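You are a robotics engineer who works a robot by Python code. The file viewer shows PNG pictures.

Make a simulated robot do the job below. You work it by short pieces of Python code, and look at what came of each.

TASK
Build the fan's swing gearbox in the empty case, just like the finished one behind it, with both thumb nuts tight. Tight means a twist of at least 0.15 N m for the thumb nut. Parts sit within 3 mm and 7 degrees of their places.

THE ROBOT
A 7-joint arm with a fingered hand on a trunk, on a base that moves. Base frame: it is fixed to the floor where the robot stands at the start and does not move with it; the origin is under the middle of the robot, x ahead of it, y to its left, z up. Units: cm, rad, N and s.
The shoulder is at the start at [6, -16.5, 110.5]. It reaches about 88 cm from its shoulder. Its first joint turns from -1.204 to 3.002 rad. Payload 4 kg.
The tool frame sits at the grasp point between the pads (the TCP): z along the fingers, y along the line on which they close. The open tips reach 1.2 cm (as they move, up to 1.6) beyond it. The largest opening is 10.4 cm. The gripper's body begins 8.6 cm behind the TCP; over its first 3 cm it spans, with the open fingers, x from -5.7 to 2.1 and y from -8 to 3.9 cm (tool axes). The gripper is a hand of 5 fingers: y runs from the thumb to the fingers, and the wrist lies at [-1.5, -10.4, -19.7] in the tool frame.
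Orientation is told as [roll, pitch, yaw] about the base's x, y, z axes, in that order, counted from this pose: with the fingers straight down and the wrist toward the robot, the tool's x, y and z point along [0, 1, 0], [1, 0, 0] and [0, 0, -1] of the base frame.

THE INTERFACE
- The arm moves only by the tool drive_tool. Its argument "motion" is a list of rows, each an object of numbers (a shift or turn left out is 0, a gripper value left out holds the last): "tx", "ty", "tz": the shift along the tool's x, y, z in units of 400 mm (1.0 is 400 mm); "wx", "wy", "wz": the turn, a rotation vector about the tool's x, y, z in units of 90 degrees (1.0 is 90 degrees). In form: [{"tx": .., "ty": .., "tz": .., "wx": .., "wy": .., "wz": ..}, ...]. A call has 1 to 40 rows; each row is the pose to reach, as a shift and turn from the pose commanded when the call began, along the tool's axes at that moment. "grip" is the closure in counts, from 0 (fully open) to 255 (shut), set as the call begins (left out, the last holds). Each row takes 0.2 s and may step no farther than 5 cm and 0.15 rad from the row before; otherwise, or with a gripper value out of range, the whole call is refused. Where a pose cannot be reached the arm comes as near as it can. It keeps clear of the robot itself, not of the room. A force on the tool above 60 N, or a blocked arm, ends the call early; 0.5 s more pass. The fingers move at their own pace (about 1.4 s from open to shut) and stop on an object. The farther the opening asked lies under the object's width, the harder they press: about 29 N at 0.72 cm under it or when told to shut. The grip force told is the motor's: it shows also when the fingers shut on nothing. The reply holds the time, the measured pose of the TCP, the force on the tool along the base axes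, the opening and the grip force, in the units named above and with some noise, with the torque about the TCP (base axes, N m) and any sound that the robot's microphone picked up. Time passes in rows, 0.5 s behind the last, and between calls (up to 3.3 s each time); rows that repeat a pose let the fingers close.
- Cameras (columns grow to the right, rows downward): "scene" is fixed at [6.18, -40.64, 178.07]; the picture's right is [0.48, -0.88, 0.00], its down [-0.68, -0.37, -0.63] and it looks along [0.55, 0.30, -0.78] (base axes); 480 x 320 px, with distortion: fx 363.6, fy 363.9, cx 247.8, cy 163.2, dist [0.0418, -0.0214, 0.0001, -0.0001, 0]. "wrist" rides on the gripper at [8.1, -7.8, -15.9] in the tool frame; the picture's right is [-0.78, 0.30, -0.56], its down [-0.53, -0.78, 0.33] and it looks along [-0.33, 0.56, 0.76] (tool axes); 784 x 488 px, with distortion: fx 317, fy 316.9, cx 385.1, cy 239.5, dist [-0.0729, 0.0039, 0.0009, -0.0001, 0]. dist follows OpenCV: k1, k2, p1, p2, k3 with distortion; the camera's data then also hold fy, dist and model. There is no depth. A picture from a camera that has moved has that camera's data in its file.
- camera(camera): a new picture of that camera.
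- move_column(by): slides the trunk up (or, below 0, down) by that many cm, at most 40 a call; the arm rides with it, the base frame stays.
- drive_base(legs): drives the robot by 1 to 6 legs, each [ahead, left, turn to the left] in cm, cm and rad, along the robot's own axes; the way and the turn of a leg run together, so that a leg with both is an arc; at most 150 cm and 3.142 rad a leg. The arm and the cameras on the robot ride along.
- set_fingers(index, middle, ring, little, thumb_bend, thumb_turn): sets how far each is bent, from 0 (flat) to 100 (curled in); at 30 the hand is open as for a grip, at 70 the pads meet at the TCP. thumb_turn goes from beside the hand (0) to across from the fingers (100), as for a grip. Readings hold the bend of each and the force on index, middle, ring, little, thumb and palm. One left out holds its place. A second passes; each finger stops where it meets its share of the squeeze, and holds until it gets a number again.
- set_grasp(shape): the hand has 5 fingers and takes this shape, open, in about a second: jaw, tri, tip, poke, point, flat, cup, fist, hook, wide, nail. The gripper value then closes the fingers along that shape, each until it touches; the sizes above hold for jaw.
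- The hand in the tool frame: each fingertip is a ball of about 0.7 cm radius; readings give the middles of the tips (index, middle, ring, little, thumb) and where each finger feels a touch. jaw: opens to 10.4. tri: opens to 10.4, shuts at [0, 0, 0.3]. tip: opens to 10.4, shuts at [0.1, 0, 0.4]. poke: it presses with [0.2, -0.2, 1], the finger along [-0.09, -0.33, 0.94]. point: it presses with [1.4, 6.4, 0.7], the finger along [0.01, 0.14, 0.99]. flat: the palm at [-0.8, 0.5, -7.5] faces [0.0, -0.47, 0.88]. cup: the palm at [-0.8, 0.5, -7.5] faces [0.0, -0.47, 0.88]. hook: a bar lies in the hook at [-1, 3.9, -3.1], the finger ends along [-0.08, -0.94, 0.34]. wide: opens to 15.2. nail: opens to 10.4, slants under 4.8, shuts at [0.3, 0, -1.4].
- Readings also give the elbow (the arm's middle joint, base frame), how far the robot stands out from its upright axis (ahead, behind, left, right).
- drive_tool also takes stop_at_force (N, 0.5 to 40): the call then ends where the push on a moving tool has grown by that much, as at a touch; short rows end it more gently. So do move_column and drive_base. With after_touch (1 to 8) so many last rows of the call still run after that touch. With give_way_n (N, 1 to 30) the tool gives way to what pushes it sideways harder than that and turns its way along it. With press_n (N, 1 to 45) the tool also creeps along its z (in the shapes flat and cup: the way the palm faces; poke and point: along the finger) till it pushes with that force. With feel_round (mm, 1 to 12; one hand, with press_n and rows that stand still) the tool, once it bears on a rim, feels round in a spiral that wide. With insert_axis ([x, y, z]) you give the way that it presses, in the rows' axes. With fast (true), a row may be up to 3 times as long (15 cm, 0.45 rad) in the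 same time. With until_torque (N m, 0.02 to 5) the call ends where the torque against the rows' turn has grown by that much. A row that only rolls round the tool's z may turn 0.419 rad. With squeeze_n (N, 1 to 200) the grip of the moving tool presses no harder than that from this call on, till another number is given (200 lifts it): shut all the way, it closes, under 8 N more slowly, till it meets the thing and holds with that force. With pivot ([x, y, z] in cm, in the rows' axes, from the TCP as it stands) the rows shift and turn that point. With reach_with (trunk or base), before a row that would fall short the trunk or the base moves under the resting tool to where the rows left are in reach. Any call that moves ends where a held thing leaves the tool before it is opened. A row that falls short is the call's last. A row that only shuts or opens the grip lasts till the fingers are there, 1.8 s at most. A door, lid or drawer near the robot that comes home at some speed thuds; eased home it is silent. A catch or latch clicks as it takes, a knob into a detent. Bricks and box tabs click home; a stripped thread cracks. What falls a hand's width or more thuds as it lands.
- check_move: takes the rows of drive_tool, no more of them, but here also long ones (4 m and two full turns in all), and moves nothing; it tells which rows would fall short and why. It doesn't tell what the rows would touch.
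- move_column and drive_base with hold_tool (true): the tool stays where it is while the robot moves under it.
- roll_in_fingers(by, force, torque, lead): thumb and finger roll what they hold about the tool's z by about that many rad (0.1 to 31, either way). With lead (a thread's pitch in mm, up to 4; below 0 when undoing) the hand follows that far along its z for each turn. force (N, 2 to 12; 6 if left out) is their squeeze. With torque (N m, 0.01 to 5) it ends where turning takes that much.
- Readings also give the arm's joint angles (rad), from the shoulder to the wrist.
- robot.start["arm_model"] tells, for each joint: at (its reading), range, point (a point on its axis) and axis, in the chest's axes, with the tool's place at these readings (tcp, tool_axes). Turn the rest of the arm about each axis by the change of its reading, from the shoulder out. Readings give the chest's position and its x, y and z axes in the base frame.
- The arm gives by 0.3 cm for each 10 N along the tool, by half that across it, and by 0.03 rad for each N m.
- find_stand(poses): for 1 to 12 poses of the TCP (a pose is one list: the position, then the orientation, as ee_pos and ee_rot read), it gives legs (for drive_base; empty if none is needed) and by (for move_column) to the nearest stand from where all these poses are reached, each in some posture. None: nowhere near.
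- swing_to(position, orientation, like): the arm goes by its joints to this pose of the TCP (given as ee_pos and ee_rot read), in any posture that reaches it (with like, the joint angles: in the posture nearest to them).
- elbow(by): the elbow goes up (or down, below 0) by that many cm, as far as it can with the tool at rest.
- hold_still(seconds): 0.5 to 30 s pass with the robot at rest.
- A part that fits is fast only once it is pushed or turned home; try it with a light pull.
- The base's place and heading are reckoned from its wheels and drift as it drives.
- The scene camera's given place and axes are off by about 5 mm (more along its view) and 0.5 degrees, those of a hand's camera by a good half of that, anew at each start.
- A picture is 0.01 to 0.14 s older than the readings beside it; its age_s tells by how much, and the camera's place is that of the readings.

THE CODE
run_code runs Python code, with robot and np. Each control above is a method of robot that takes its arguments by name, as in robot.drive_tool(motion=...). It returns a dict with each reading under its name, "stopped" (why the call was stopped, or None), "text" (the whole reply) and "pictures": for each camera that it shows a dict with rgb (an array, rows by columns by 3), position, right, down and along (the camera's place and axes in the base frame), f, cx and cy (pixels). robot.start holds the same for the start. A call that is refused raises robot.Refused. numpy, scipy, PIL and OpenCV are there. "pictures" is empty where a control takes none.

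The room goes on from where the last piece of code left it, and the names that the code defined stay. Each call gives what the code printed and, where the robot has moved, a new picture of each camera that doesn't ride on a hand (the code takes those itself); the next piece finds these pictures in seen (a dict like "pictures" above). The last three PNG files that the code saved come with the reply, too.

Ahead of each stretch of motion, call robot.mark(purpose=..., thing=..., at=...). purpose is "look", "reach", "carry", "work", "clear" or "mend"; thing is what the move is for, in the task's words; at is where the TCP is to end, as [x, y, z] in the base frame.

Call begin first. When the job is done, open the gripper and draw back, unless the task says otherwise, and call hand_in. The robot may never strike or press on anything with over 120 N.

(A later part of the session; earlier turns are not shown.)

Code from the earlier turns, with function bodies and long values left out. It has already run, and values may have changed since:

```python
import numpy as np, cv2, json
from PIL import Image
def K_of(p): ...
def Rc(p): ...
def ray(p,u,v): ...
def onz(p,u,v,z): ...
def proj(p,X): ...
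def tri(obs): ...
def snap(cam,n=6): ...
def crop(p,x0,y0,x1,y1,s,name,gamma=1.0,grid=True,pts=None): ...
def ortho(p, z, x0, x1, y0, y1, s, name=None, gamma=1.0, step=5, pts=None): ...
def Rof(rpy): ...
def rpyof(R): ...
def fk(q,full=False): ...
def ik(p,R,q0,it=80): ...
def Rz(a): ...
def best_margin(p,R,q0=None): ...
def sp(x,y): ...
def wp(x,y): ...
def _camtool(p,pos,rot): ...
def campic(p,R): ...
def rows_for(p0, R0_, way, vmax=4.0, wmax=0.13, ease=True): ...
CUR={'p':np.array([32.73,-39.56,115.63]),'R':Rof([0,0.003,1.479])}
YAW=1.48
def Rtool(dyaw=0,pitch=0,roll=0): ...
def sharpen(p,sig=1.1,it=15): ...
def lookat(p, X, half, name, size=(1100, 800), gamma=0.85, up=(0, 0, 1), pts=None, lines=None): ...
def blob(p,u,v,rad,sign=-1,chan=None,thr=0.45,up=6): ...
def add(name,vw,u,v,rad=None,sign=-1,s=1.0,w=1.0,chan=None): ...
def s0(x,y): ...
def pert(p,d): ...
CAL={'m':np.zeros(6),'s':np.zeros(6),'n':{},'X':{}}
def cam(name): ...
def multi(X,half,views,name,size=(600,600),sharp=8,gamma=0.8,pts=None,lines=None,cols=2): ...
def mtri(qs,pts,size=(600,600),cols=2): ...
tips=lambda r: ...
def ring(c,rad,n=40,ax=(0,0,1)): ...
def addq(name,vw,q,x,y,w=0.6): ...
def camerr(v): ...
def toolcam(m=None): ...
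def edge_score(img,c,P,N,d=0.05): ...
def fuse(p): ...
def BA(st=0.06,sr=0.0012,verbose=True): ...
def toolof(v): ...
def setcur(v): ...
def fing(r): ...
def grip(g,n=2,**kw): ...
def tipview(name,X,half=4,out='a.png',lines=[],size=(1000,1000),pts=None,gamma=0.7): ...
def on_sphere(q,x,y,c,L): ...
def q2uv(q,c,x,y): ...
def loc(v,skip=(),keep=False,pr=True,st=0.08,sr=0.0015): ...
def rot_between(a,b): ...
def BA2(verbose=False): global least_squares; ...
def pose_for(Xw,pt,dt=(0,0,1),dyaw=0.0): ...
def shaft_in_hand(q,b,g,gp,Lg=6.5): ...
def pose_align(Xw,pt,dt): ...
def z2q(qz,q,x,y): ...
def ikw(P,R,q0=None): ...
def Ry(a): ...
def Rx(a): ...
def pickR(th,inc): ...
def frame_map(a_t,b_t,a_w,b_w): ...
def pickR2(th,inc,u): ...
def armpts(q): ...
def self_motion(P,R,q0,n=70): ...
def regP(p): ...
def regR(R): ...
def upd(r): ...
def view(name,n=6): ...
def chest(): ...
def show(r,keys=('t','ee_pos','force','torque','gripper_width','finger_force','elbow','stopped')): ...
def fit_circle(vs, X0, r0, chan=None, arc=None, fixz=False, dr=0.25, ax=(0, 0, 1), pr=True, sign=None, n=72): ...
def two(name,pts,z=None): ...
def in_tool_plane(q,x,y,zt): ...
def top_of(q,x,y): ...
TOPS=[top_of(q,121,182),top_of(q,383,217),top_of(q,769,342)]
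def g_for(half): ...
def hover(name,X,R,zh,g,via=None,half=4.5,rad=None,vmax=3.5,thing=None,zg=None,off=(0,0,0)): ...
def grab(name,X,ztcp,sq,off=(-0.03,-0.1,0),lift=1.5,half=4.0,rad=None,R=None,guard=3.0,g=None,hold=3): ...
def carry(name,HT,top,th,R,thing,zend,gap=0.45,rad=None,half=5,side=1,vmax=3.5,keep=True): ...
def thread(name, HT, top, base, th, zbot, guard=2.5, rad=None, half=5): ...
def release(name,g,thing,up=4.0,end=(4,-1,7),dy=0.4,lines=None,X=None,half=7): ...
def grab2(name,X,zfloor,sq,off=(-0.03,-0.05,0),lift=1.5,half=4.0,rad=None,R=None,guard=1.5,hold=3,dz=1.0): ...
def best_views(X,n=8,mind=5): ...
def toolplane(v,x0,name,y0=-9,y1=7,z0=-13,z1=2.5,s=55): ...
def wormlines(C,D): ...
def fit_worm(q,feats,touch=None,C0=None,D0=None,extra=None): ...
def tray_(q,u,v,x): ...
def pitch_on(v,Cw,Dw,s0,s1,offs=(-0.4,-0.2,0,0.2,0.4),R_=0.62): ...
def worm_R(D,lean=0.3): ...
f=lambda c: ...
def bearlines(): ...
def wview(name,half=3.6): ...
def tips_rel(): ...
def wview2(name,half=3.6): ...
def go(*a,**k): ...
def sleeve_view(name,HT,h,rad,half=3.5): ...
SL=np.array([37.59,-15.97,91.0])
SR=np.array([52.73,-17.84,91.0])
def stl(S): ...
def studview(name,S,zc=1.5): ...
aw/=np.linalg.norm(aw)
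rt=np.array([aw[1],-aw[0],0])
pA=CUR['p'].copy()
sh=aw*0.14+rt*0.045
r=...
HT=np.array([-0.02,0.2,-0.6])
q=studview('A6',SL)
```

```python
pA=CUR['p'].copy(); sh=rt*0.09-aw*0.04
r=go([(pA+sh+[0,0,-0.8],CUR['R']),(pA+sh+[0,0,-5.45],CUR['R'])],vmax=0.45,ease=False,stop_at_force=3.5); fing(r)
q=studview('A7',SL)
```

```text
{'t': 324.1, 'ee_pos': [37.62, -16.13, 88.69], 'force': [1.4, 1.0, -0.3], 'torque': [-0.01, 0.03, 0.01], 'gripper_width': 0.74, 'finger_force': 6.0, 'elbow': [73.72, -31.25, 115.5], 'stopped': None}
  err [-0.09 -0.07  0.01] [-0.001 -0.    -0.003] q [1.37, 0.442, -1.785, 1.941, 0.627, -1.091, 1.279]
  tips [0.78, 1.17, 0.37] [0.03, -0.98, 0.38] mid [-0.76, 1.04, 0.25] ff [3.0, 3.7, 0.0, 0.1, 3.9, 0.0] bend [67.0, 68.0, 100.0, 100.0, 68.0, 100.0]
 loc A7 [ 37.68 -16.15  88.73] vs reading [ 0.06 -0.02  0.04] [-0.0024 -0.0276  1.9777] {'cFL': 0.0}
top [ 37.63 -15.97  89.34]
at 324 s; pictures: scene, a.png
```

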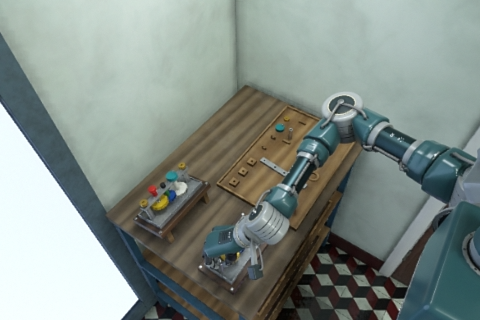

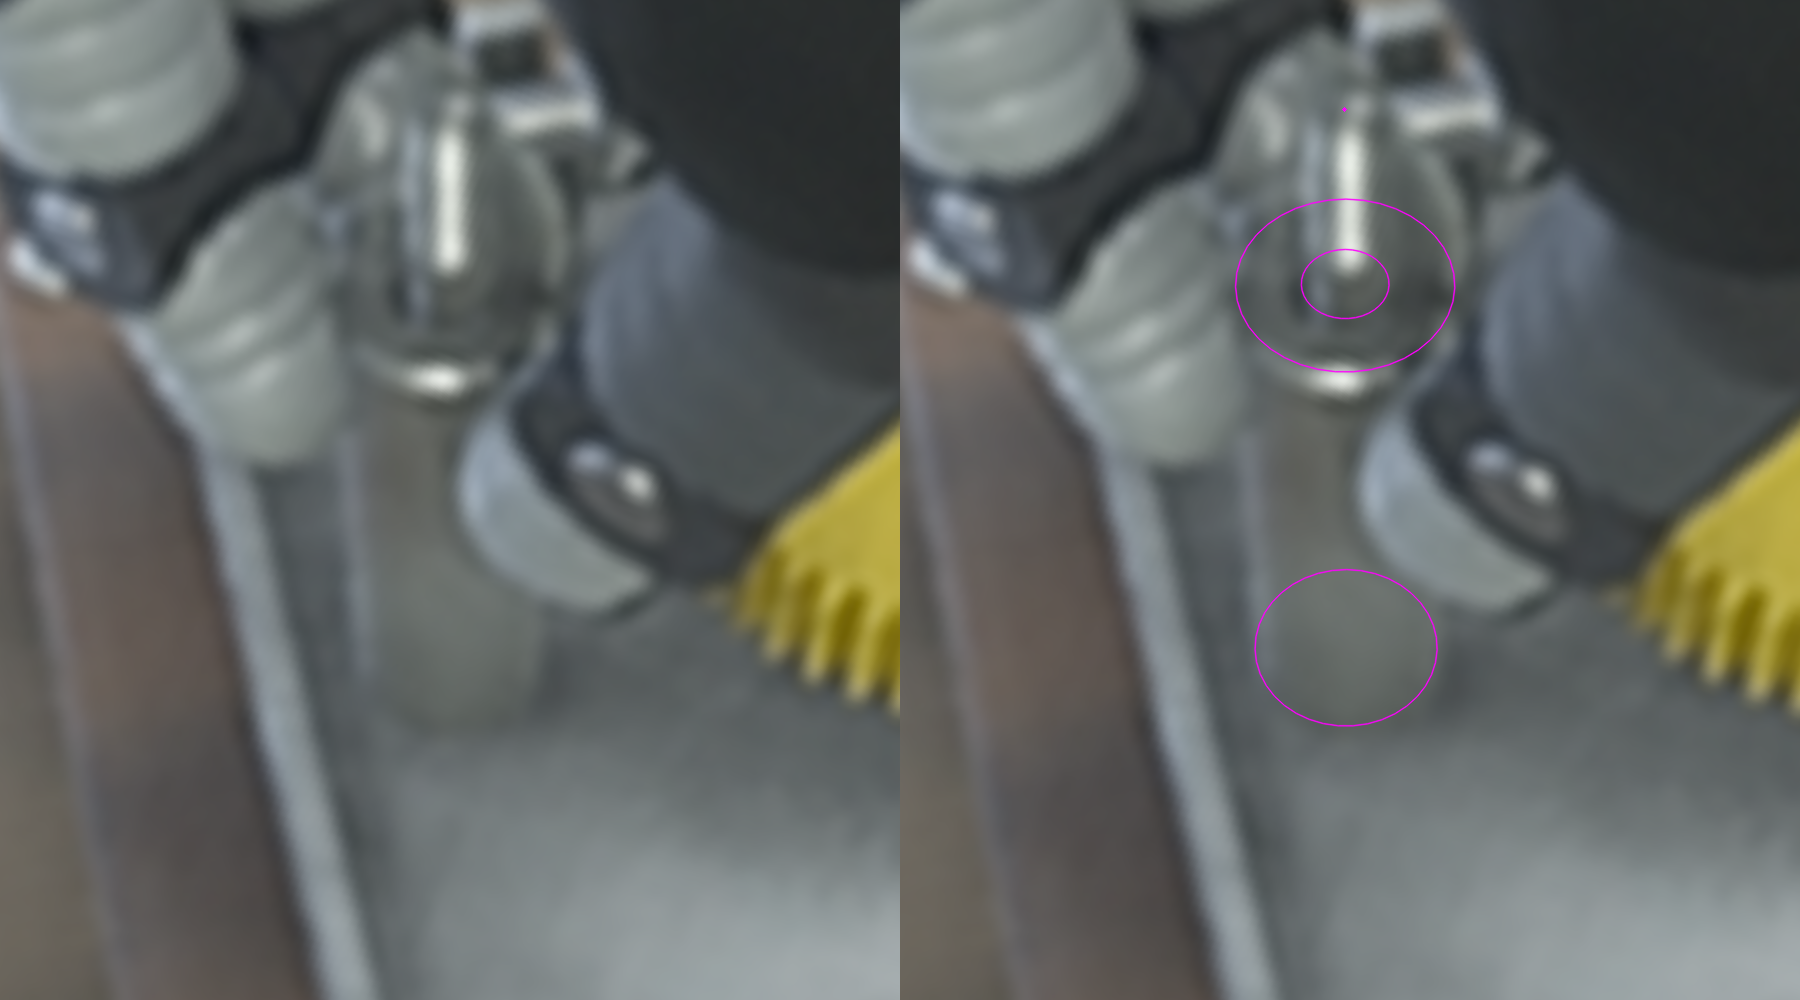

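```python
q=release('A8',g_for(1.55),'the first spacer',up=4.0,end=(5,0,6.0),dy=0.35,X=np.array([42,-16.5,87.5]),half=8,lines=[ring([SL[0],SL[1],89.15],0.7)])
```

```text
{'gripper_width': 1.59, 'force': [-0.2, 0.3, 0.3], 'stopped': None}
{'t': 327.1, 'ee_pos': [42.76, -16.26, 94.64], 'force': [-0.5, 0.1, -0.1], 'torque': [0.0, 0.0, 0.0], 'gripper_width': 1.6, 'finger_force': 0.1, 'elbow': [77.65, -33.14, 119.08], 'stopped': None}
  err [ 0.08 -0.11 -0.09] [0.    0.002 0.007] q [1.48, 0.571, -1.714, 2.059, 0.784, -1.213, 1.306]
 loc A8 [ 42.71 -16.21  94.7 ] vs reading [-0.05  0.05  0.06] [ 0.0025 -0.0017  1.8382] {'cFL': 0.0, 'mFL': 0.0, 'b1': 0.0, 's1b': 0.1}
at 327 s; pictures: scene, a.png
```

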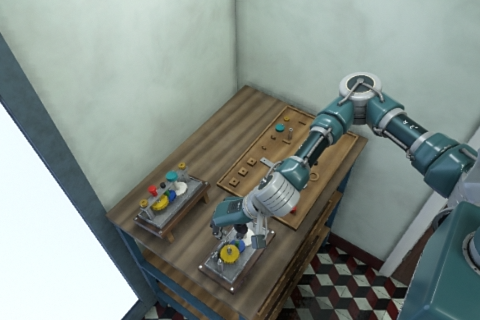

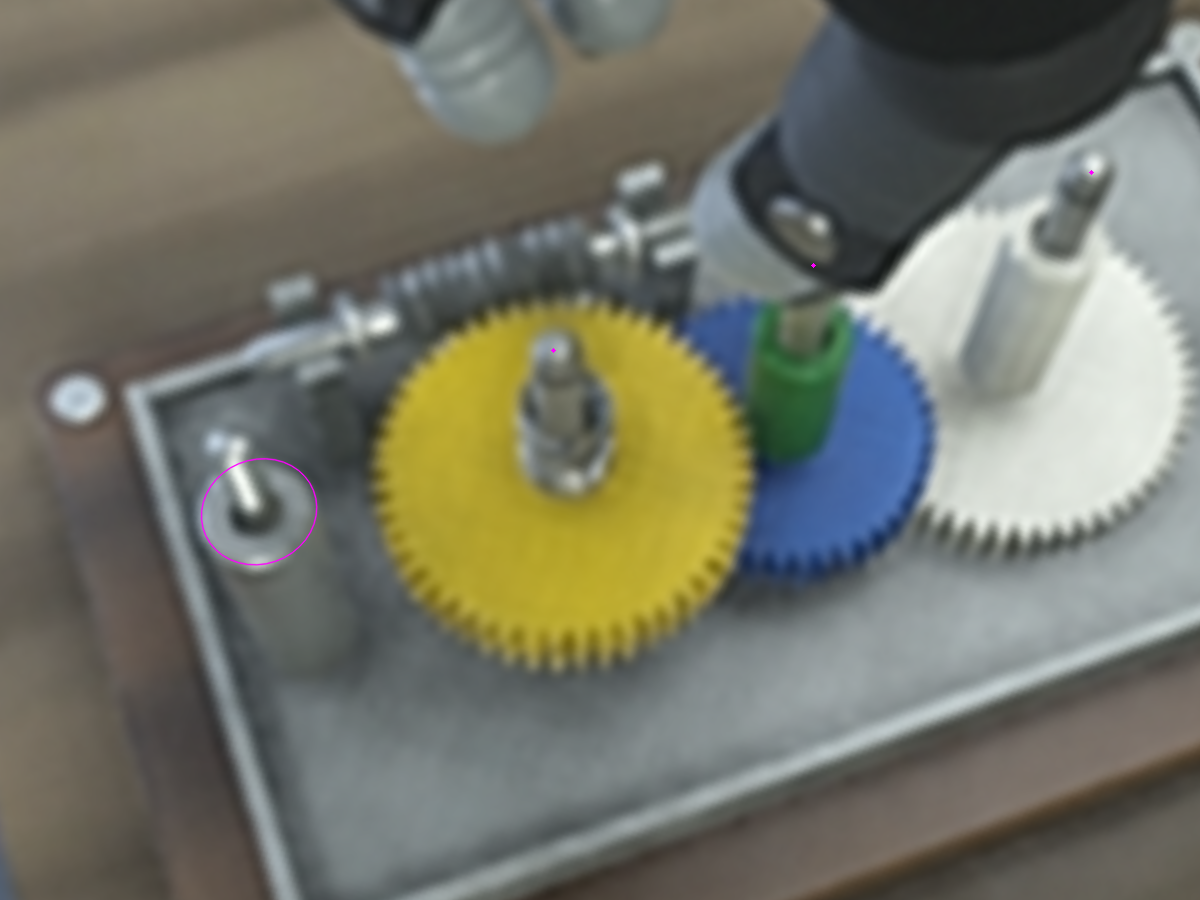

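```python
X=np.array([90.53,-12.75,87.32])
q=hover('B1',X,Rtool(-0.1,-0.03),89.3,g_for(1.9),via=[(np.array([62,-15,95]),Rtool(0.15,-0.02))],rad=0.72,thing='the second spacer',zg=87.2,vmax=4.0,half=3.8,off=(0.0,0.15,0))
```

```text
{'t': 330.3, 'ee_pos': [90.67, -13.11, 89.31], 'force': [0.6, 0.3, -0.3], 'torque': [-0.02, 0.05, -0.03], 'gripper_width': 2.2, 'finger_force': 0.1, 'elbow': [91.52, -54.14, 120.75], 'stopped': None}
  err [ 0.17 -0.21  0.01] [-0.001 -0.002 -0.006] q [1.389, 1.328, -1.756, 1.55, 1.15, -0.597, 0.583]
  tips [0.92, 1.96, 0.39] [-0.02, -2.0, 0.28] mid [-0.92, 1.89, 0.39] ff [0.1, 0.0, 0.1, 0.0, 0.0, 0.0] bend [61.0, 61.0, 95.0, 96.0, 62.0, 100.0]
 loc B1 [ 90.57 -13.09  89.32] vs reading [-0.1   0.02  0.01] [-0.0017 -0.0285  1.3752] {'b1': 0.2, 'b2': 0.1, 'b3': 0.1, 's2b': 1.1, 's3b': 0.1}
at 330 s; pictures: scene, a.png
```

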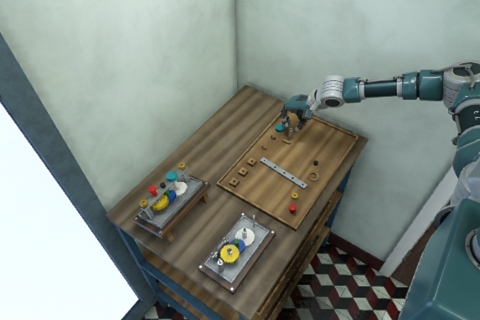

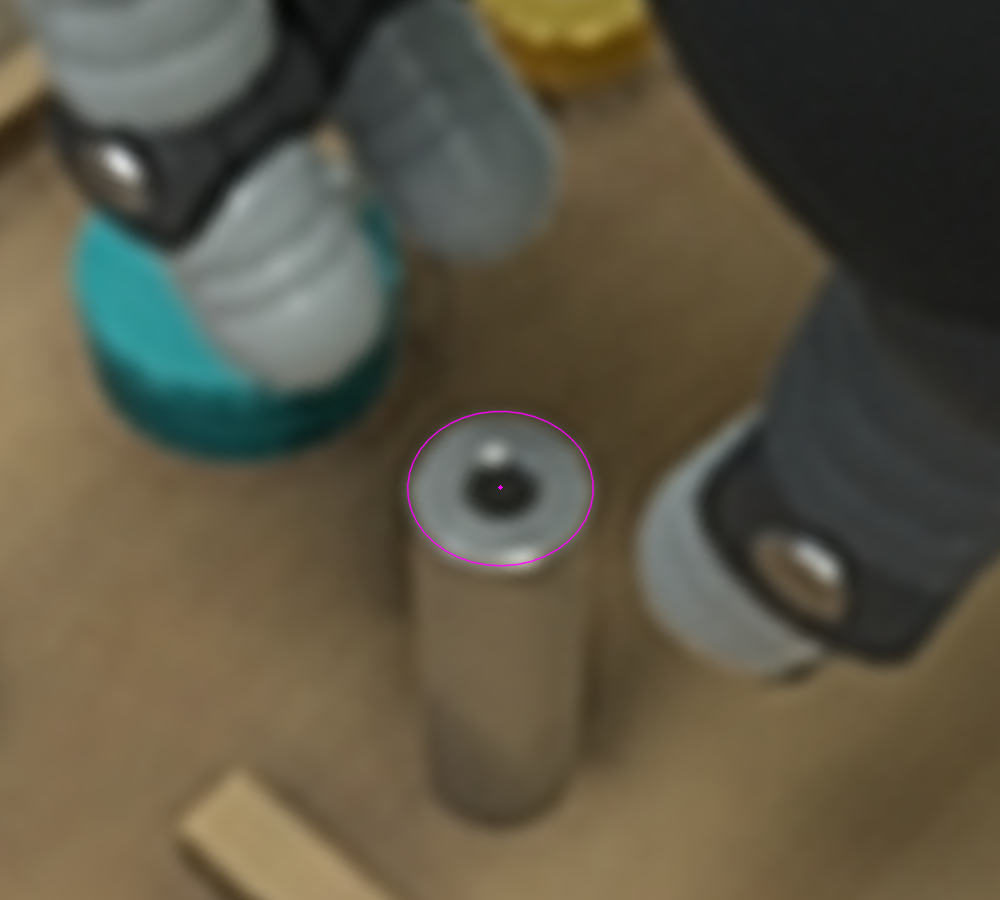

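```python
X=onz(q,501,488,87.32); print(X); 
for zb in(82.7,82.8,82.9): print(zb,proj(q,ring([X[0],X[1],zb],0.7))[:,1].max())
CUR['thing']='the second spacer'
q=grab('B2',X,87.2,6.5,off=(0.0,0.17,0),rad=0.72,half=3.5,R=Rtool(-0.1,-0.03))
q=sleeve_view('B2',np.array([0.0,0.19,-0.15]),4.5,0.7,3.2)
```

```text
[ 90.52355835 -12.76428575  87.32      ]
82.7 835.9988002237844
82.8 831.0415086308591
82.9 826.0498495057468
{'t': 332.0, 'ee_pos': [90.57, -13.05, 87.16], 'force': [0.8, 0.0, -0.4], 'torque': [-0.01, 0.01, 0.0], 'gripper_width': 2.2, 'finger_force': 0.1, 'elbow': [91.32, -53.72, 119.54], 'stopped': None}
  err [ 0.08 -0.12 -0.03] [ 0.    -0.003 -0.006] q [1.346, 1.306, -1.761, 1.524, 1.11, -0.552, 0.623]
  tips [0.94, 0.87, 0.4] [0.03, -1.12, 0.18] mid [-0.93, 0.92, 0.38] ff [3.0, 3.6, 0.0, 0.0, 6.0, 0.0] bend [69.0, 69.0, 100.0, 100.0, 67.0, 100.0]
[[0.59, 0.47, 0.39], [-0.45, 0.44, 0.41], None, None, [-0.01, -0.43, 0.29]]
  tips [0.94, 0.87, 0.4] [0.03, -1.12, 0.18] mid [-0.93, 0.92, 0.38] ff [3.0, 3.7, 0.1, 0.1, 6.0, 0.1] bend [69.0, 69.0, 100.0, 100.0, 67.0, 100.0]
[[0.59, 0.43, 0.35], [-0.45, 0.49, 0.47], None, None, [0.01, -0.51, 0.28]] None
 loc B2 [ 90.47 -13.05  88.69] vs reading [-0.08  0.   -0.09] [-0.0025 -0.0297  1.3749] {'b1': 0.2, 'b2': 0.1, 'b3': 0.1, 's2b': 1.2, 's3b': 0.2}
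at 335 s; pictures: scene, a.png
```

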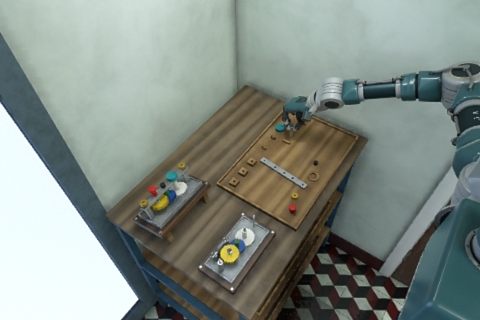

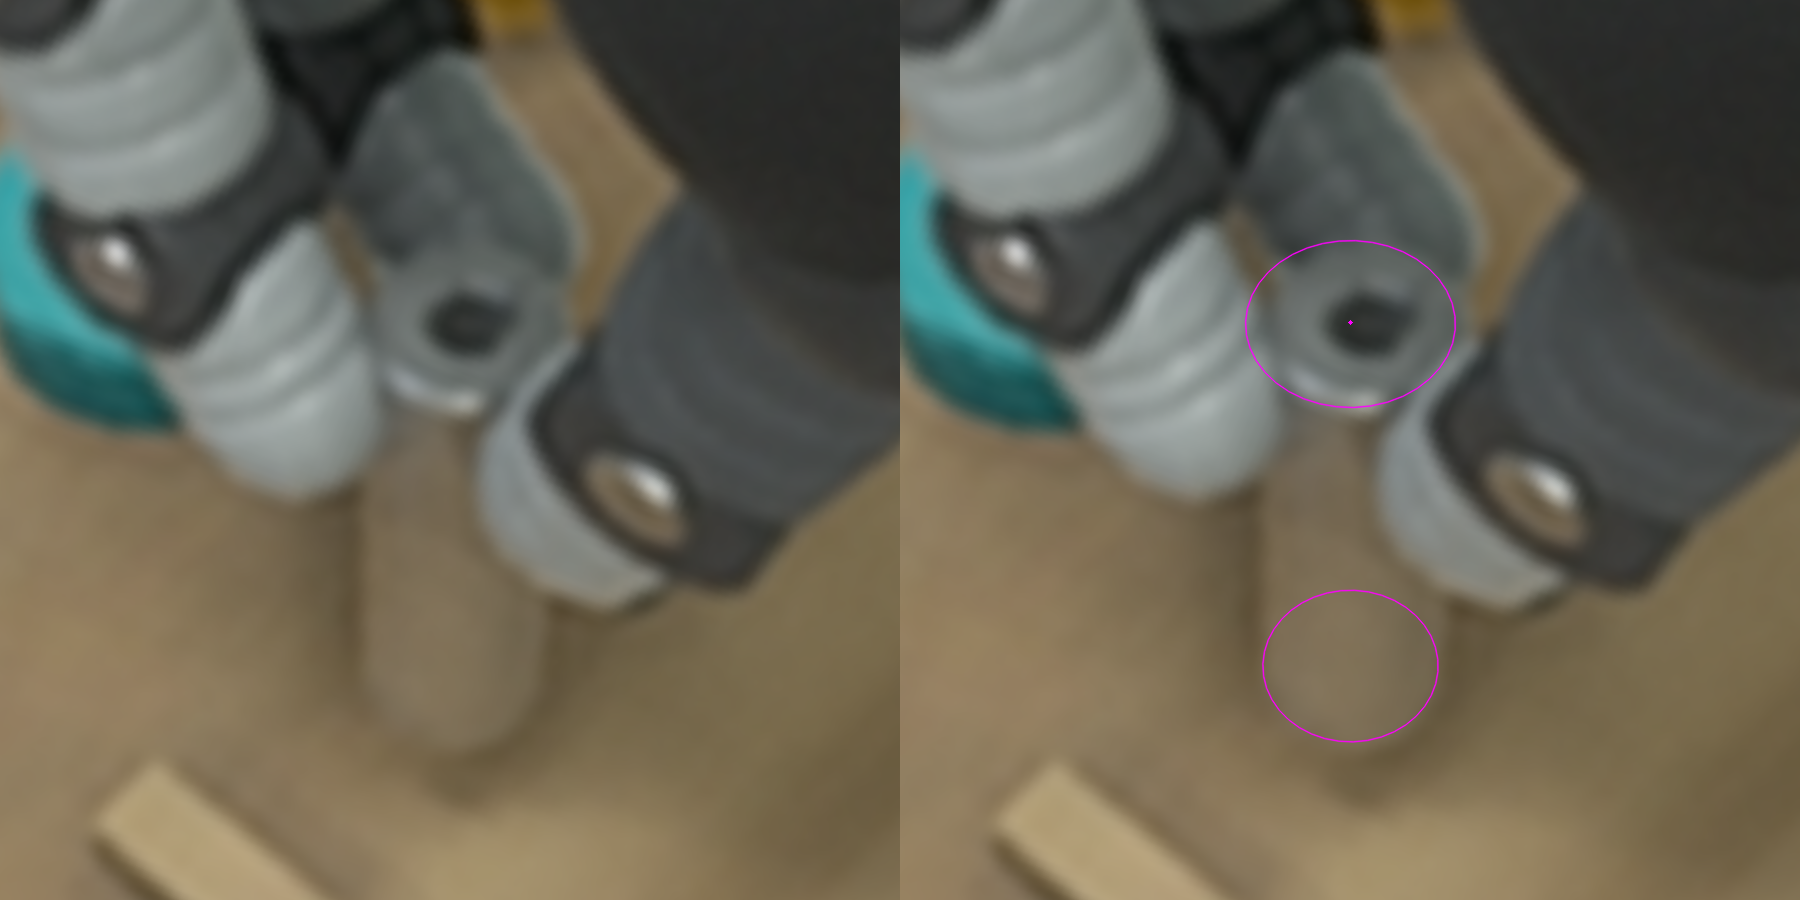

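```python
zt=CUR['p'][2]+0.15
Tw=onz(q,467,324,zt); Bw=onz(q,452,677,zt-4.5); print(Tw,Bw)
Tt=CUR['R'].T@(Tw-CUR['p']); Bt=CUR['R'].T@(Bw-CUR['p']); print(Tt,Bt)
Rp=Rtool(0.45,-0.03); Rp=rot_between(Rp@(Bt-Tt),[0,0,-1])@Rp; HT=Tt
q=carry('B3',HT,SR+[0,0,0.15],4.5,Rp,'the second spacer',89.0,rad=0.72,half=4.0,gap=0.3)
q=studview('B3',SR)
```

```text
[ 90.56100217 -12.9682421   88.84200003] [ 90.42318901 -12.94622407  84.34200003]
[-0.07218305  0.10121153 -0.14687954] [ 0.07837475 -0.03774447  4.35061985]
{'t': 338.3, 'ee_pos': [52.77, -18.14, 95.98], 'force': [0.5, -0.4, 0.5], 'torque': [-0.01, -0.01, -0.01], 'gripper_width': 0.37, 'finger_force': 6.2, 'elbow': [86.29, -41.75, 119.76], 'stopped': None}
  err [ 0.07 -0.19  0.08] [-0.001  0.005  0.005] q [1.436, 0.922, -1.674, 2.201, 0.792, -1.058, 1.019]
  tips [0.93, 0.78, 0.39] [0.2, -1.12, 0.31] mid [-0.96, 0.71, 0.42] ff [3.5, 3.4, 0.0, 0.1, 5.9, 0.0] bend [69.0, 69.0, 100.0, 100.0, 68.0, 100.0]
[[0.59, 0.56, 0.45], [-0.49, 0.54, 0.43], None, None, [0.09, -0.58, 0.29]]
 loc B3 [ 52.71 -18.08  96.01] vs reading [-0.06  0.06  0.03] [-0.0293 -0.0332  1.9371] {'cFL': 0.1, 'cFR': 0.2, 'b1': 0.1, 'b2': 0.1, 's3b': 0.0}
hole top [ 52.74 -17.96  96.16] target [ 52.73 -17.84  91.15]
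 loc B3 [ 52.71 -18.08  96.01] vs reading [-0.06  0.06  0.03] [-0.0293 -0.0332  1.9371] {'cFL': 0.1, 'cFR': 0.2, 'b1': 0.1, 'b2': 0.1, 's3b': 0.0}
top [ 52.74 -17.96  96.16]
at 338 s; pictures: scene, a.png
```

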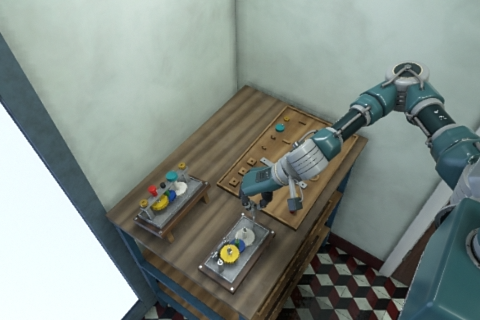

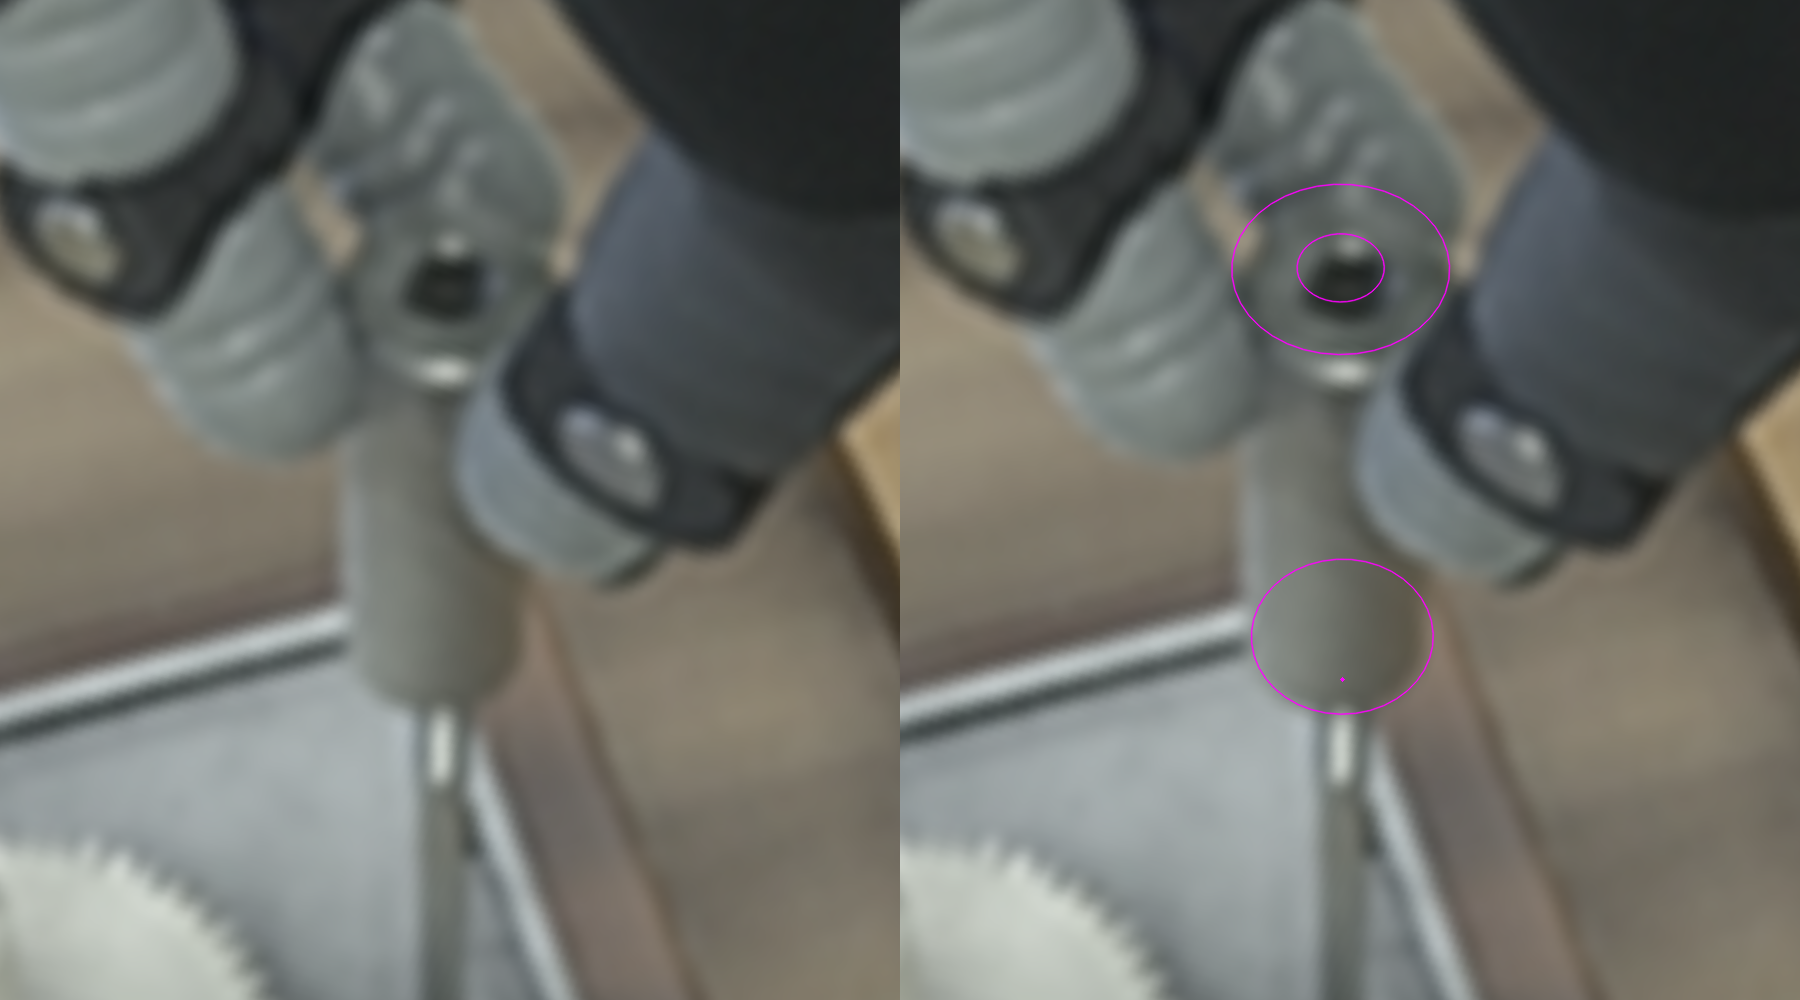

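```python
Bw=onz(q,435,636,CUR['p'][2]-4.36); print(Bw)
aw=SR-np.array(q['position']); aw[2]=0; aw/=np.linalg.norm(aw); rt=np.array([aw[1],-aw[0],0])
sh=SR-Bw+aw*0.06; sh[2]=0; print(sh); pA=CUR['p'].copy()
robot.mark(purpose='work',thing='the second spacer',at=[52.7,-18.0,89.1])
r=go([(pA+sh+[0,0,-0.2],CUR['R']),(pA+sh+[0,0,-1.4],CUR['R'])],vmax=0.15,ease=False,stop_at_force=3.5); fing(r); print(r.get('touch'))
q=studview('B4',SR)
```

```text
[ 52.68086576 -17.82110617  91.64513429]
[0.07363064 0.03587776 0.        ]
{'t': 340.8, 'ee_pos': [52.75, -18.0, 94.5], 'force': [0.7, -0.8, -0.4], 'torque': [0.02, 0.01, 0.01], 'gripper_width': 0.4, 'finger_force': 6.9, 'elbow': [86.09, -41.61, 119.0], 'stopped': None}
  err [-0.04  0.04 -0.11] [-0.001 -0.    -0.001] q [1.403, 0.918, -1.682, 2.187, 0.75, -1.038, 1.028]
  tips [0.93, 0.78, 0.39] [0.07, -1.02, 0.3] mid [-0.96, 0.71, 0.42] ff [3.3, 3.9, 0.0, 0.0, 6.2, 0.0] bend [69.0, 69.0, 100.0, 100.0, 68.0, 100.0]
[[0.62, 0.49, 0.42], [-0.46, 0.52, 0.37], None, None, [0.0, -0.52, 0.25]]
 loc B4 [ 52.73 -18.01  94.56] vs reading [-0.02 -0.01  0.06] [-0.0289 -0.0326  1.9375] {'cFL': 0.1, 'cFR': 0.3, 'b1': 0.1, 'b2': 0.1, 's3b': 0.1}
top [ 52.76 -17.89  94.71]
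at 341 s; pictures: scene, a.png
```

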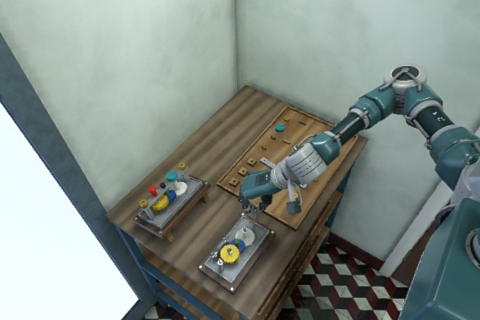

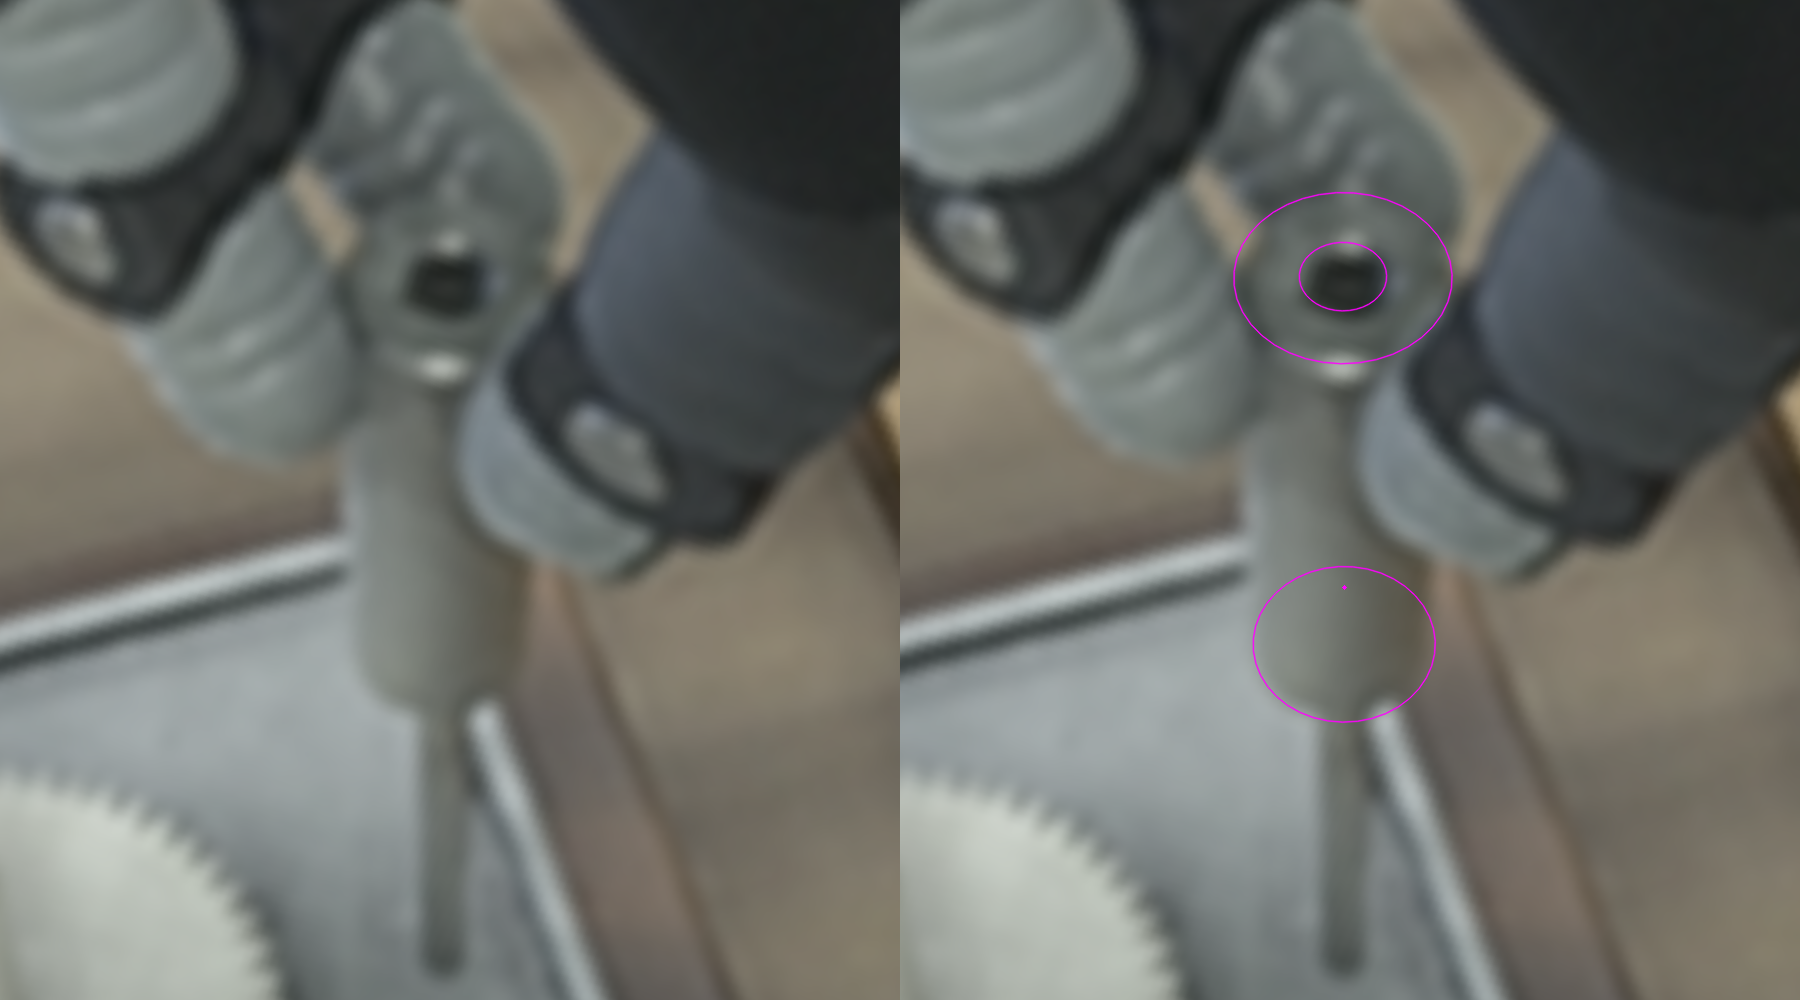

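```python
pA=CUR['p'].copy()
r=go([(pA+[0,0.02,-5.4],CUR['R'])],vmax=0.45,ease=False,stop_at_force=3.5); fing(r)
if not r['stopped'] or CUR['p'][2]<89.6:
    q=release('B5',g_for(1.5),'the second spacer',up=4.0,end=(2.5,1.5,6.0),dy=0.3,X=np.array([47,-17,87.5]),half=9,lines=[ring([SR[0],SR[1],89.12],0.7)])
```

```text
{'t': 343.8, 'ee_pos': [52.76, -17.84, 89.35], 'force': [1.1, -0.2, 0.5], 'torque': [0.0, -0.01, 0.02], 'gripper_width': 0.4, 'finger_force': 5.9, 'elbow': [85.51, -41.19, 116.32], 'stopped': None}
  err [0.03 0.15 0.19] [-0.001 -0.    -0.001] q [1.337, 0.894, -1.749, 2.135, 0.625, -0.972, 1.082]
  tips [0.93, 0.78, 0.39] [0.07, -1.02, 0.3] mid [-0.96, 0.71, 0.42] ff [3.5, 4.5, 0.0, 0.0, 6.3, 0.1] bend [69.0, 69.0, 100.0, 100.0, 68.0, 100.0]
{'gripper_width': 1.61, 'force': [-1.3, -0.4, 0.3], 'stopped': None}
{'t': 347.0, 'ee_pos': [55.39, -16.44, 95.24], 'force': [0.7, -0.3, 0.1], 'torque': [0.0, 0.01, -0.01], 'gripper_width': 1.61, 'finger_force': 0.2, 'elbow': [86.53, -41.86, 119.33], 'stopped': None}
  err [ 0.13 -0.1  -0.11] [ 0.002 -0.002  0.001] q [1.449, 0.939, -1.662, 2.15, 0.829, -1.1, 1.093]
 loc B5 [ 55.33 -16.5   95.23] vs reading [-0.06 -0.06 -0.01] [-0.0016 -0.0022  1.7829] {'cBR': 0.3, 'cFL': 0.1, 'cFR': 0.4, 'b1': 0.1, 'b2': 0.1, 'b3': 0.1, 'b4': 0.1}
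at 347 s; pictures: scene, a.png
```

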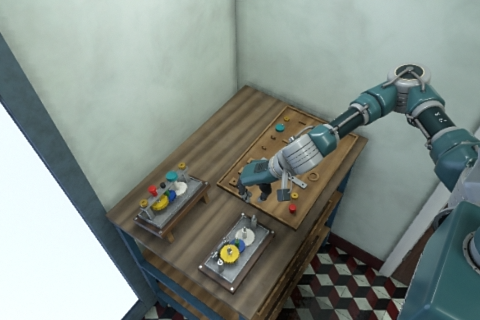

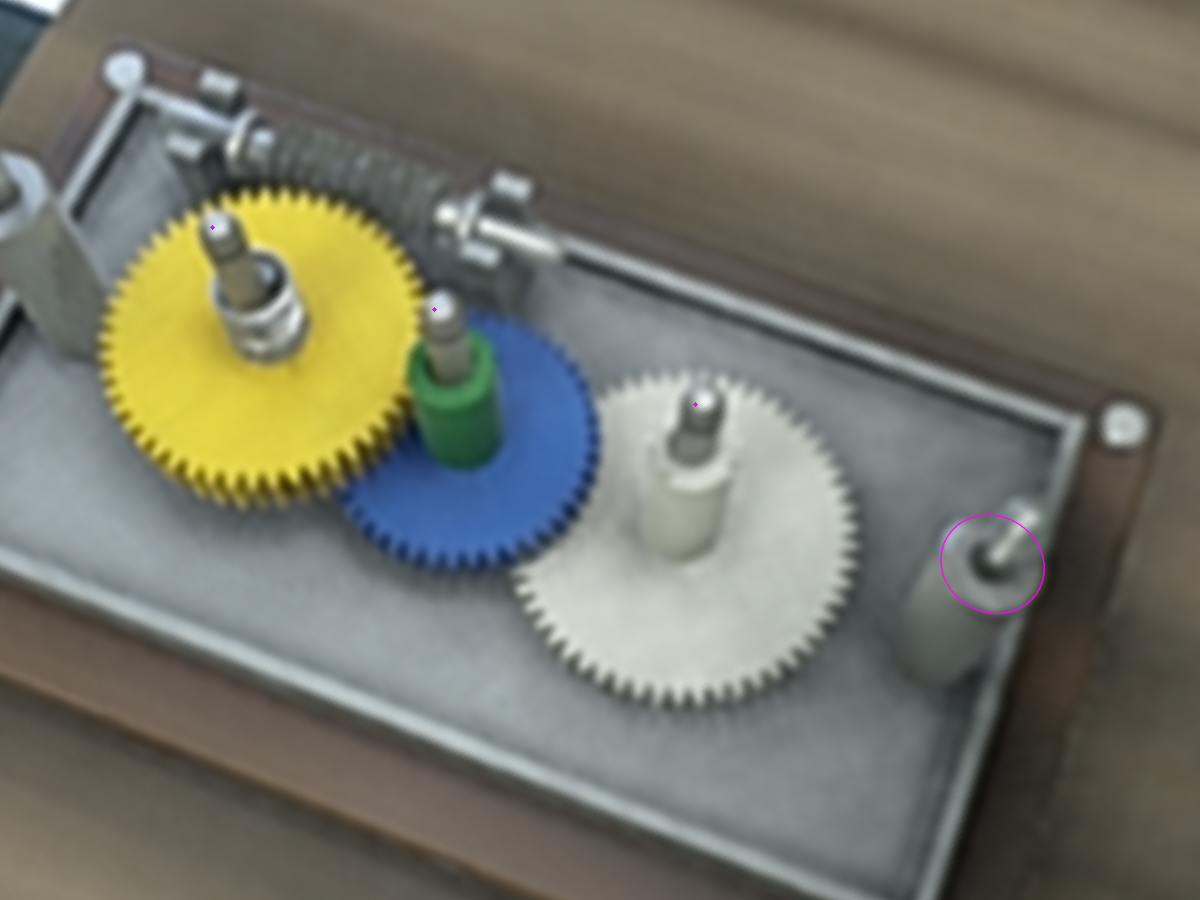

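```python
TOPS[0]=top_of(q,219,228); TOPS[1]=top_of(q,440,309); TOPS[2]=top_of(q,703,403); print(np.round(TOPS,2))
BH=np.array([CAL['X']['b%d'%i] for i in(5,4,3,2,1)]); print(np.round(BH,2))
bd=(BH[4]-BH[0]); bd[2]=0; bd/=np.linalg.norm(bd); BM=(BH[0]+BH[4])/2; BS=(BH-BM)@bd; print(BM,BS,np.degrees(np.arctan2(bd[1],bd[0])),(BH-BM)@np.array([-bd[1],bd[0],0]))
PINS=np.array([SL,np.r_[TOPS[0][:2],91],np.r_[TOPS[1][:2],91],np.r_[TOPS[2][:2],91],SR]); pdv=(SR-SL)/np.linalg.norm(SR-SL); print((PINS-(SL+SR)/2)@pdv,(PINS-(SL+SR)/2)@np.array([-pdv[1],pdv[0],0]))
RB=Rtool(np.arctan2(bd[1],bd[0])+np.pi/2-YAW,-0.03)
res=ikw(BM+[0,0,0.4],RB); print(res)
c=go([(np.array([66,-17,93.5]),Rtool(0.9,-0.02)),(BM+[0,0,4],RB),(BM+[0,0,0.4],RB)],check=True)
ortho(cam('B1'),83.58,70,81,-28,-6,60,'a.png',0.8,step=2,pts=BH);
```

```text
[[ 41.5  -16.43  90.78]
 [ 44.75 -16.83  90.78]
 [ 48.45 -17.25  90.78]]
[[ 73.67 -24.4   83.57]
 [ 74.5  -20.59  83.57]
 [ 75.18 -17.37  83.57]
 [ 75.99 -13.76  83.57]
 [ 76.92  -9.46  83.57]]
[ 75.29659325 -16.93125234  83.56887983] [-7.64441146 -3.7468645  -0.45285259  3.24481087  7.64441146] 77.70232242035793 [ 0.          0.0002824   0.01736976 -0.0000611   0.        ]
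[-7.62752417 -3.69102854 -0.41334194  3.31057801  7.62752417] [0.         0.02457455 0.02542165 0.05799106 0.        ]
(np.float64(0.7895792468665153), array([ 0.82555544,  1.03666743, -1.01133321,  1.3198527 ,  1.93085418, -1.21755075, -1.42973603]))
11 every row is in reach
fingertips at the last pose, as now bent (base frame): [[73.6, -17.6, 83.6], [74.0, -15.8, 83.6], [76.7, -14.8, 89.4], [77.1, -13.7, 90.1], [76.8, -17.4, 83.6]]
at 347 s; pictures: scene, a.png
```

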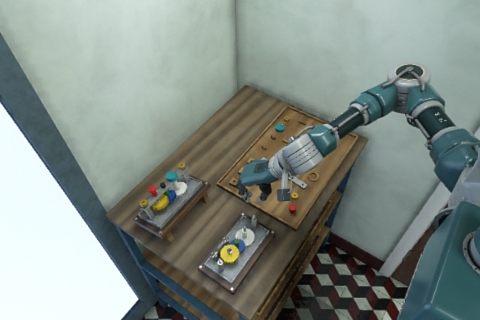

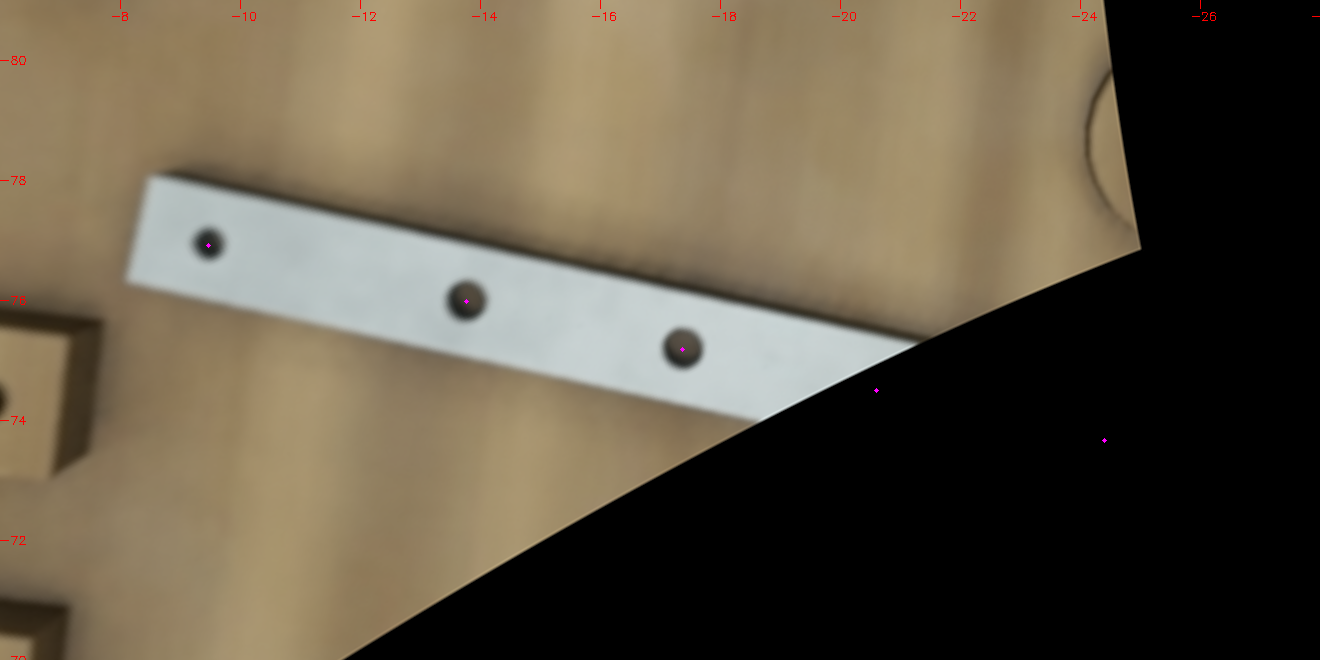

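```python
robot.mark(purpose='reach',thing='the bridge',at=[75.3,-16.9,84.0])
G=np.r_[BM[:2],85.8]-RB@np.array([0,-0.15,0])
r=go([(np.array([67,-16.8,93.5]),Rtool(1.0,-0.02)),(G+[-1,0,3],RB),(G,RB)],vmax=3.0,grip=g_for(2.15)); fing(r)
p=view('C1',8); loc('C1')
def bridgelines(M,d,n=None,z=0):
    n=np.cross([0,0,1],d) if n is None else n; up=np.cross(d,n)
    L=[ring(M+d*s,r_,ax=up) for s,r_ in zip(BS,[0.26,0.34,0.34,0.34,0.26])]
    return L+[np.array([M+d*a+n*b for a,b in[(-8.8,-.9),(8.8,-.9),(8.8,.9),(-8.8,.9),(-8.8,-.9)]])]
q=lookat(sharpen(cam('C1'),1,6),BM-bd*2,8,'a.png',(1200,1000),0.8,lines=bridgelines(BM,bd))
```

```text
{'t': 349.7, 'ee_pos': [75.07, -17.12, 85.74], 'force': [0.5, 0.0, -0.5], 'torque': [0.03, -0.01, 0.01], 'gripper_width': 2.85, 'finger_force': 0.1, 'elbow': [89.39, -47.63, 116.91], 'stopped': None}
  err [-0.08 -0.22 -0.06] [-0.002 -0.002 -0.01 ] q [1.272, 1.117, -1.649, 1.381, 2.229, -1.033, -1.487]
  tips [0.95, 2.05, 0.35] [0.01, -2.23, 0.26] mid [-0.91, 2.08, 0.43] ff [0.0, 0.1, 0.1, 0.0, 0.0, 0.0] bend [59.0, 59.0, 95.0, 96.0, 59.0, 100.0]
 loc C1 [ 75.01 -17.11  85.73] vs reading [-0.06  0.01 -0.01] [ 0.0057 -0.0279  2.9183] {'cBR': 0.3, 'cFR': 0.1, 'mFR': 0.8, 'b4': 0.1, 'b5': 0.1}
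at 350 s; pictures: scene, a.png
```

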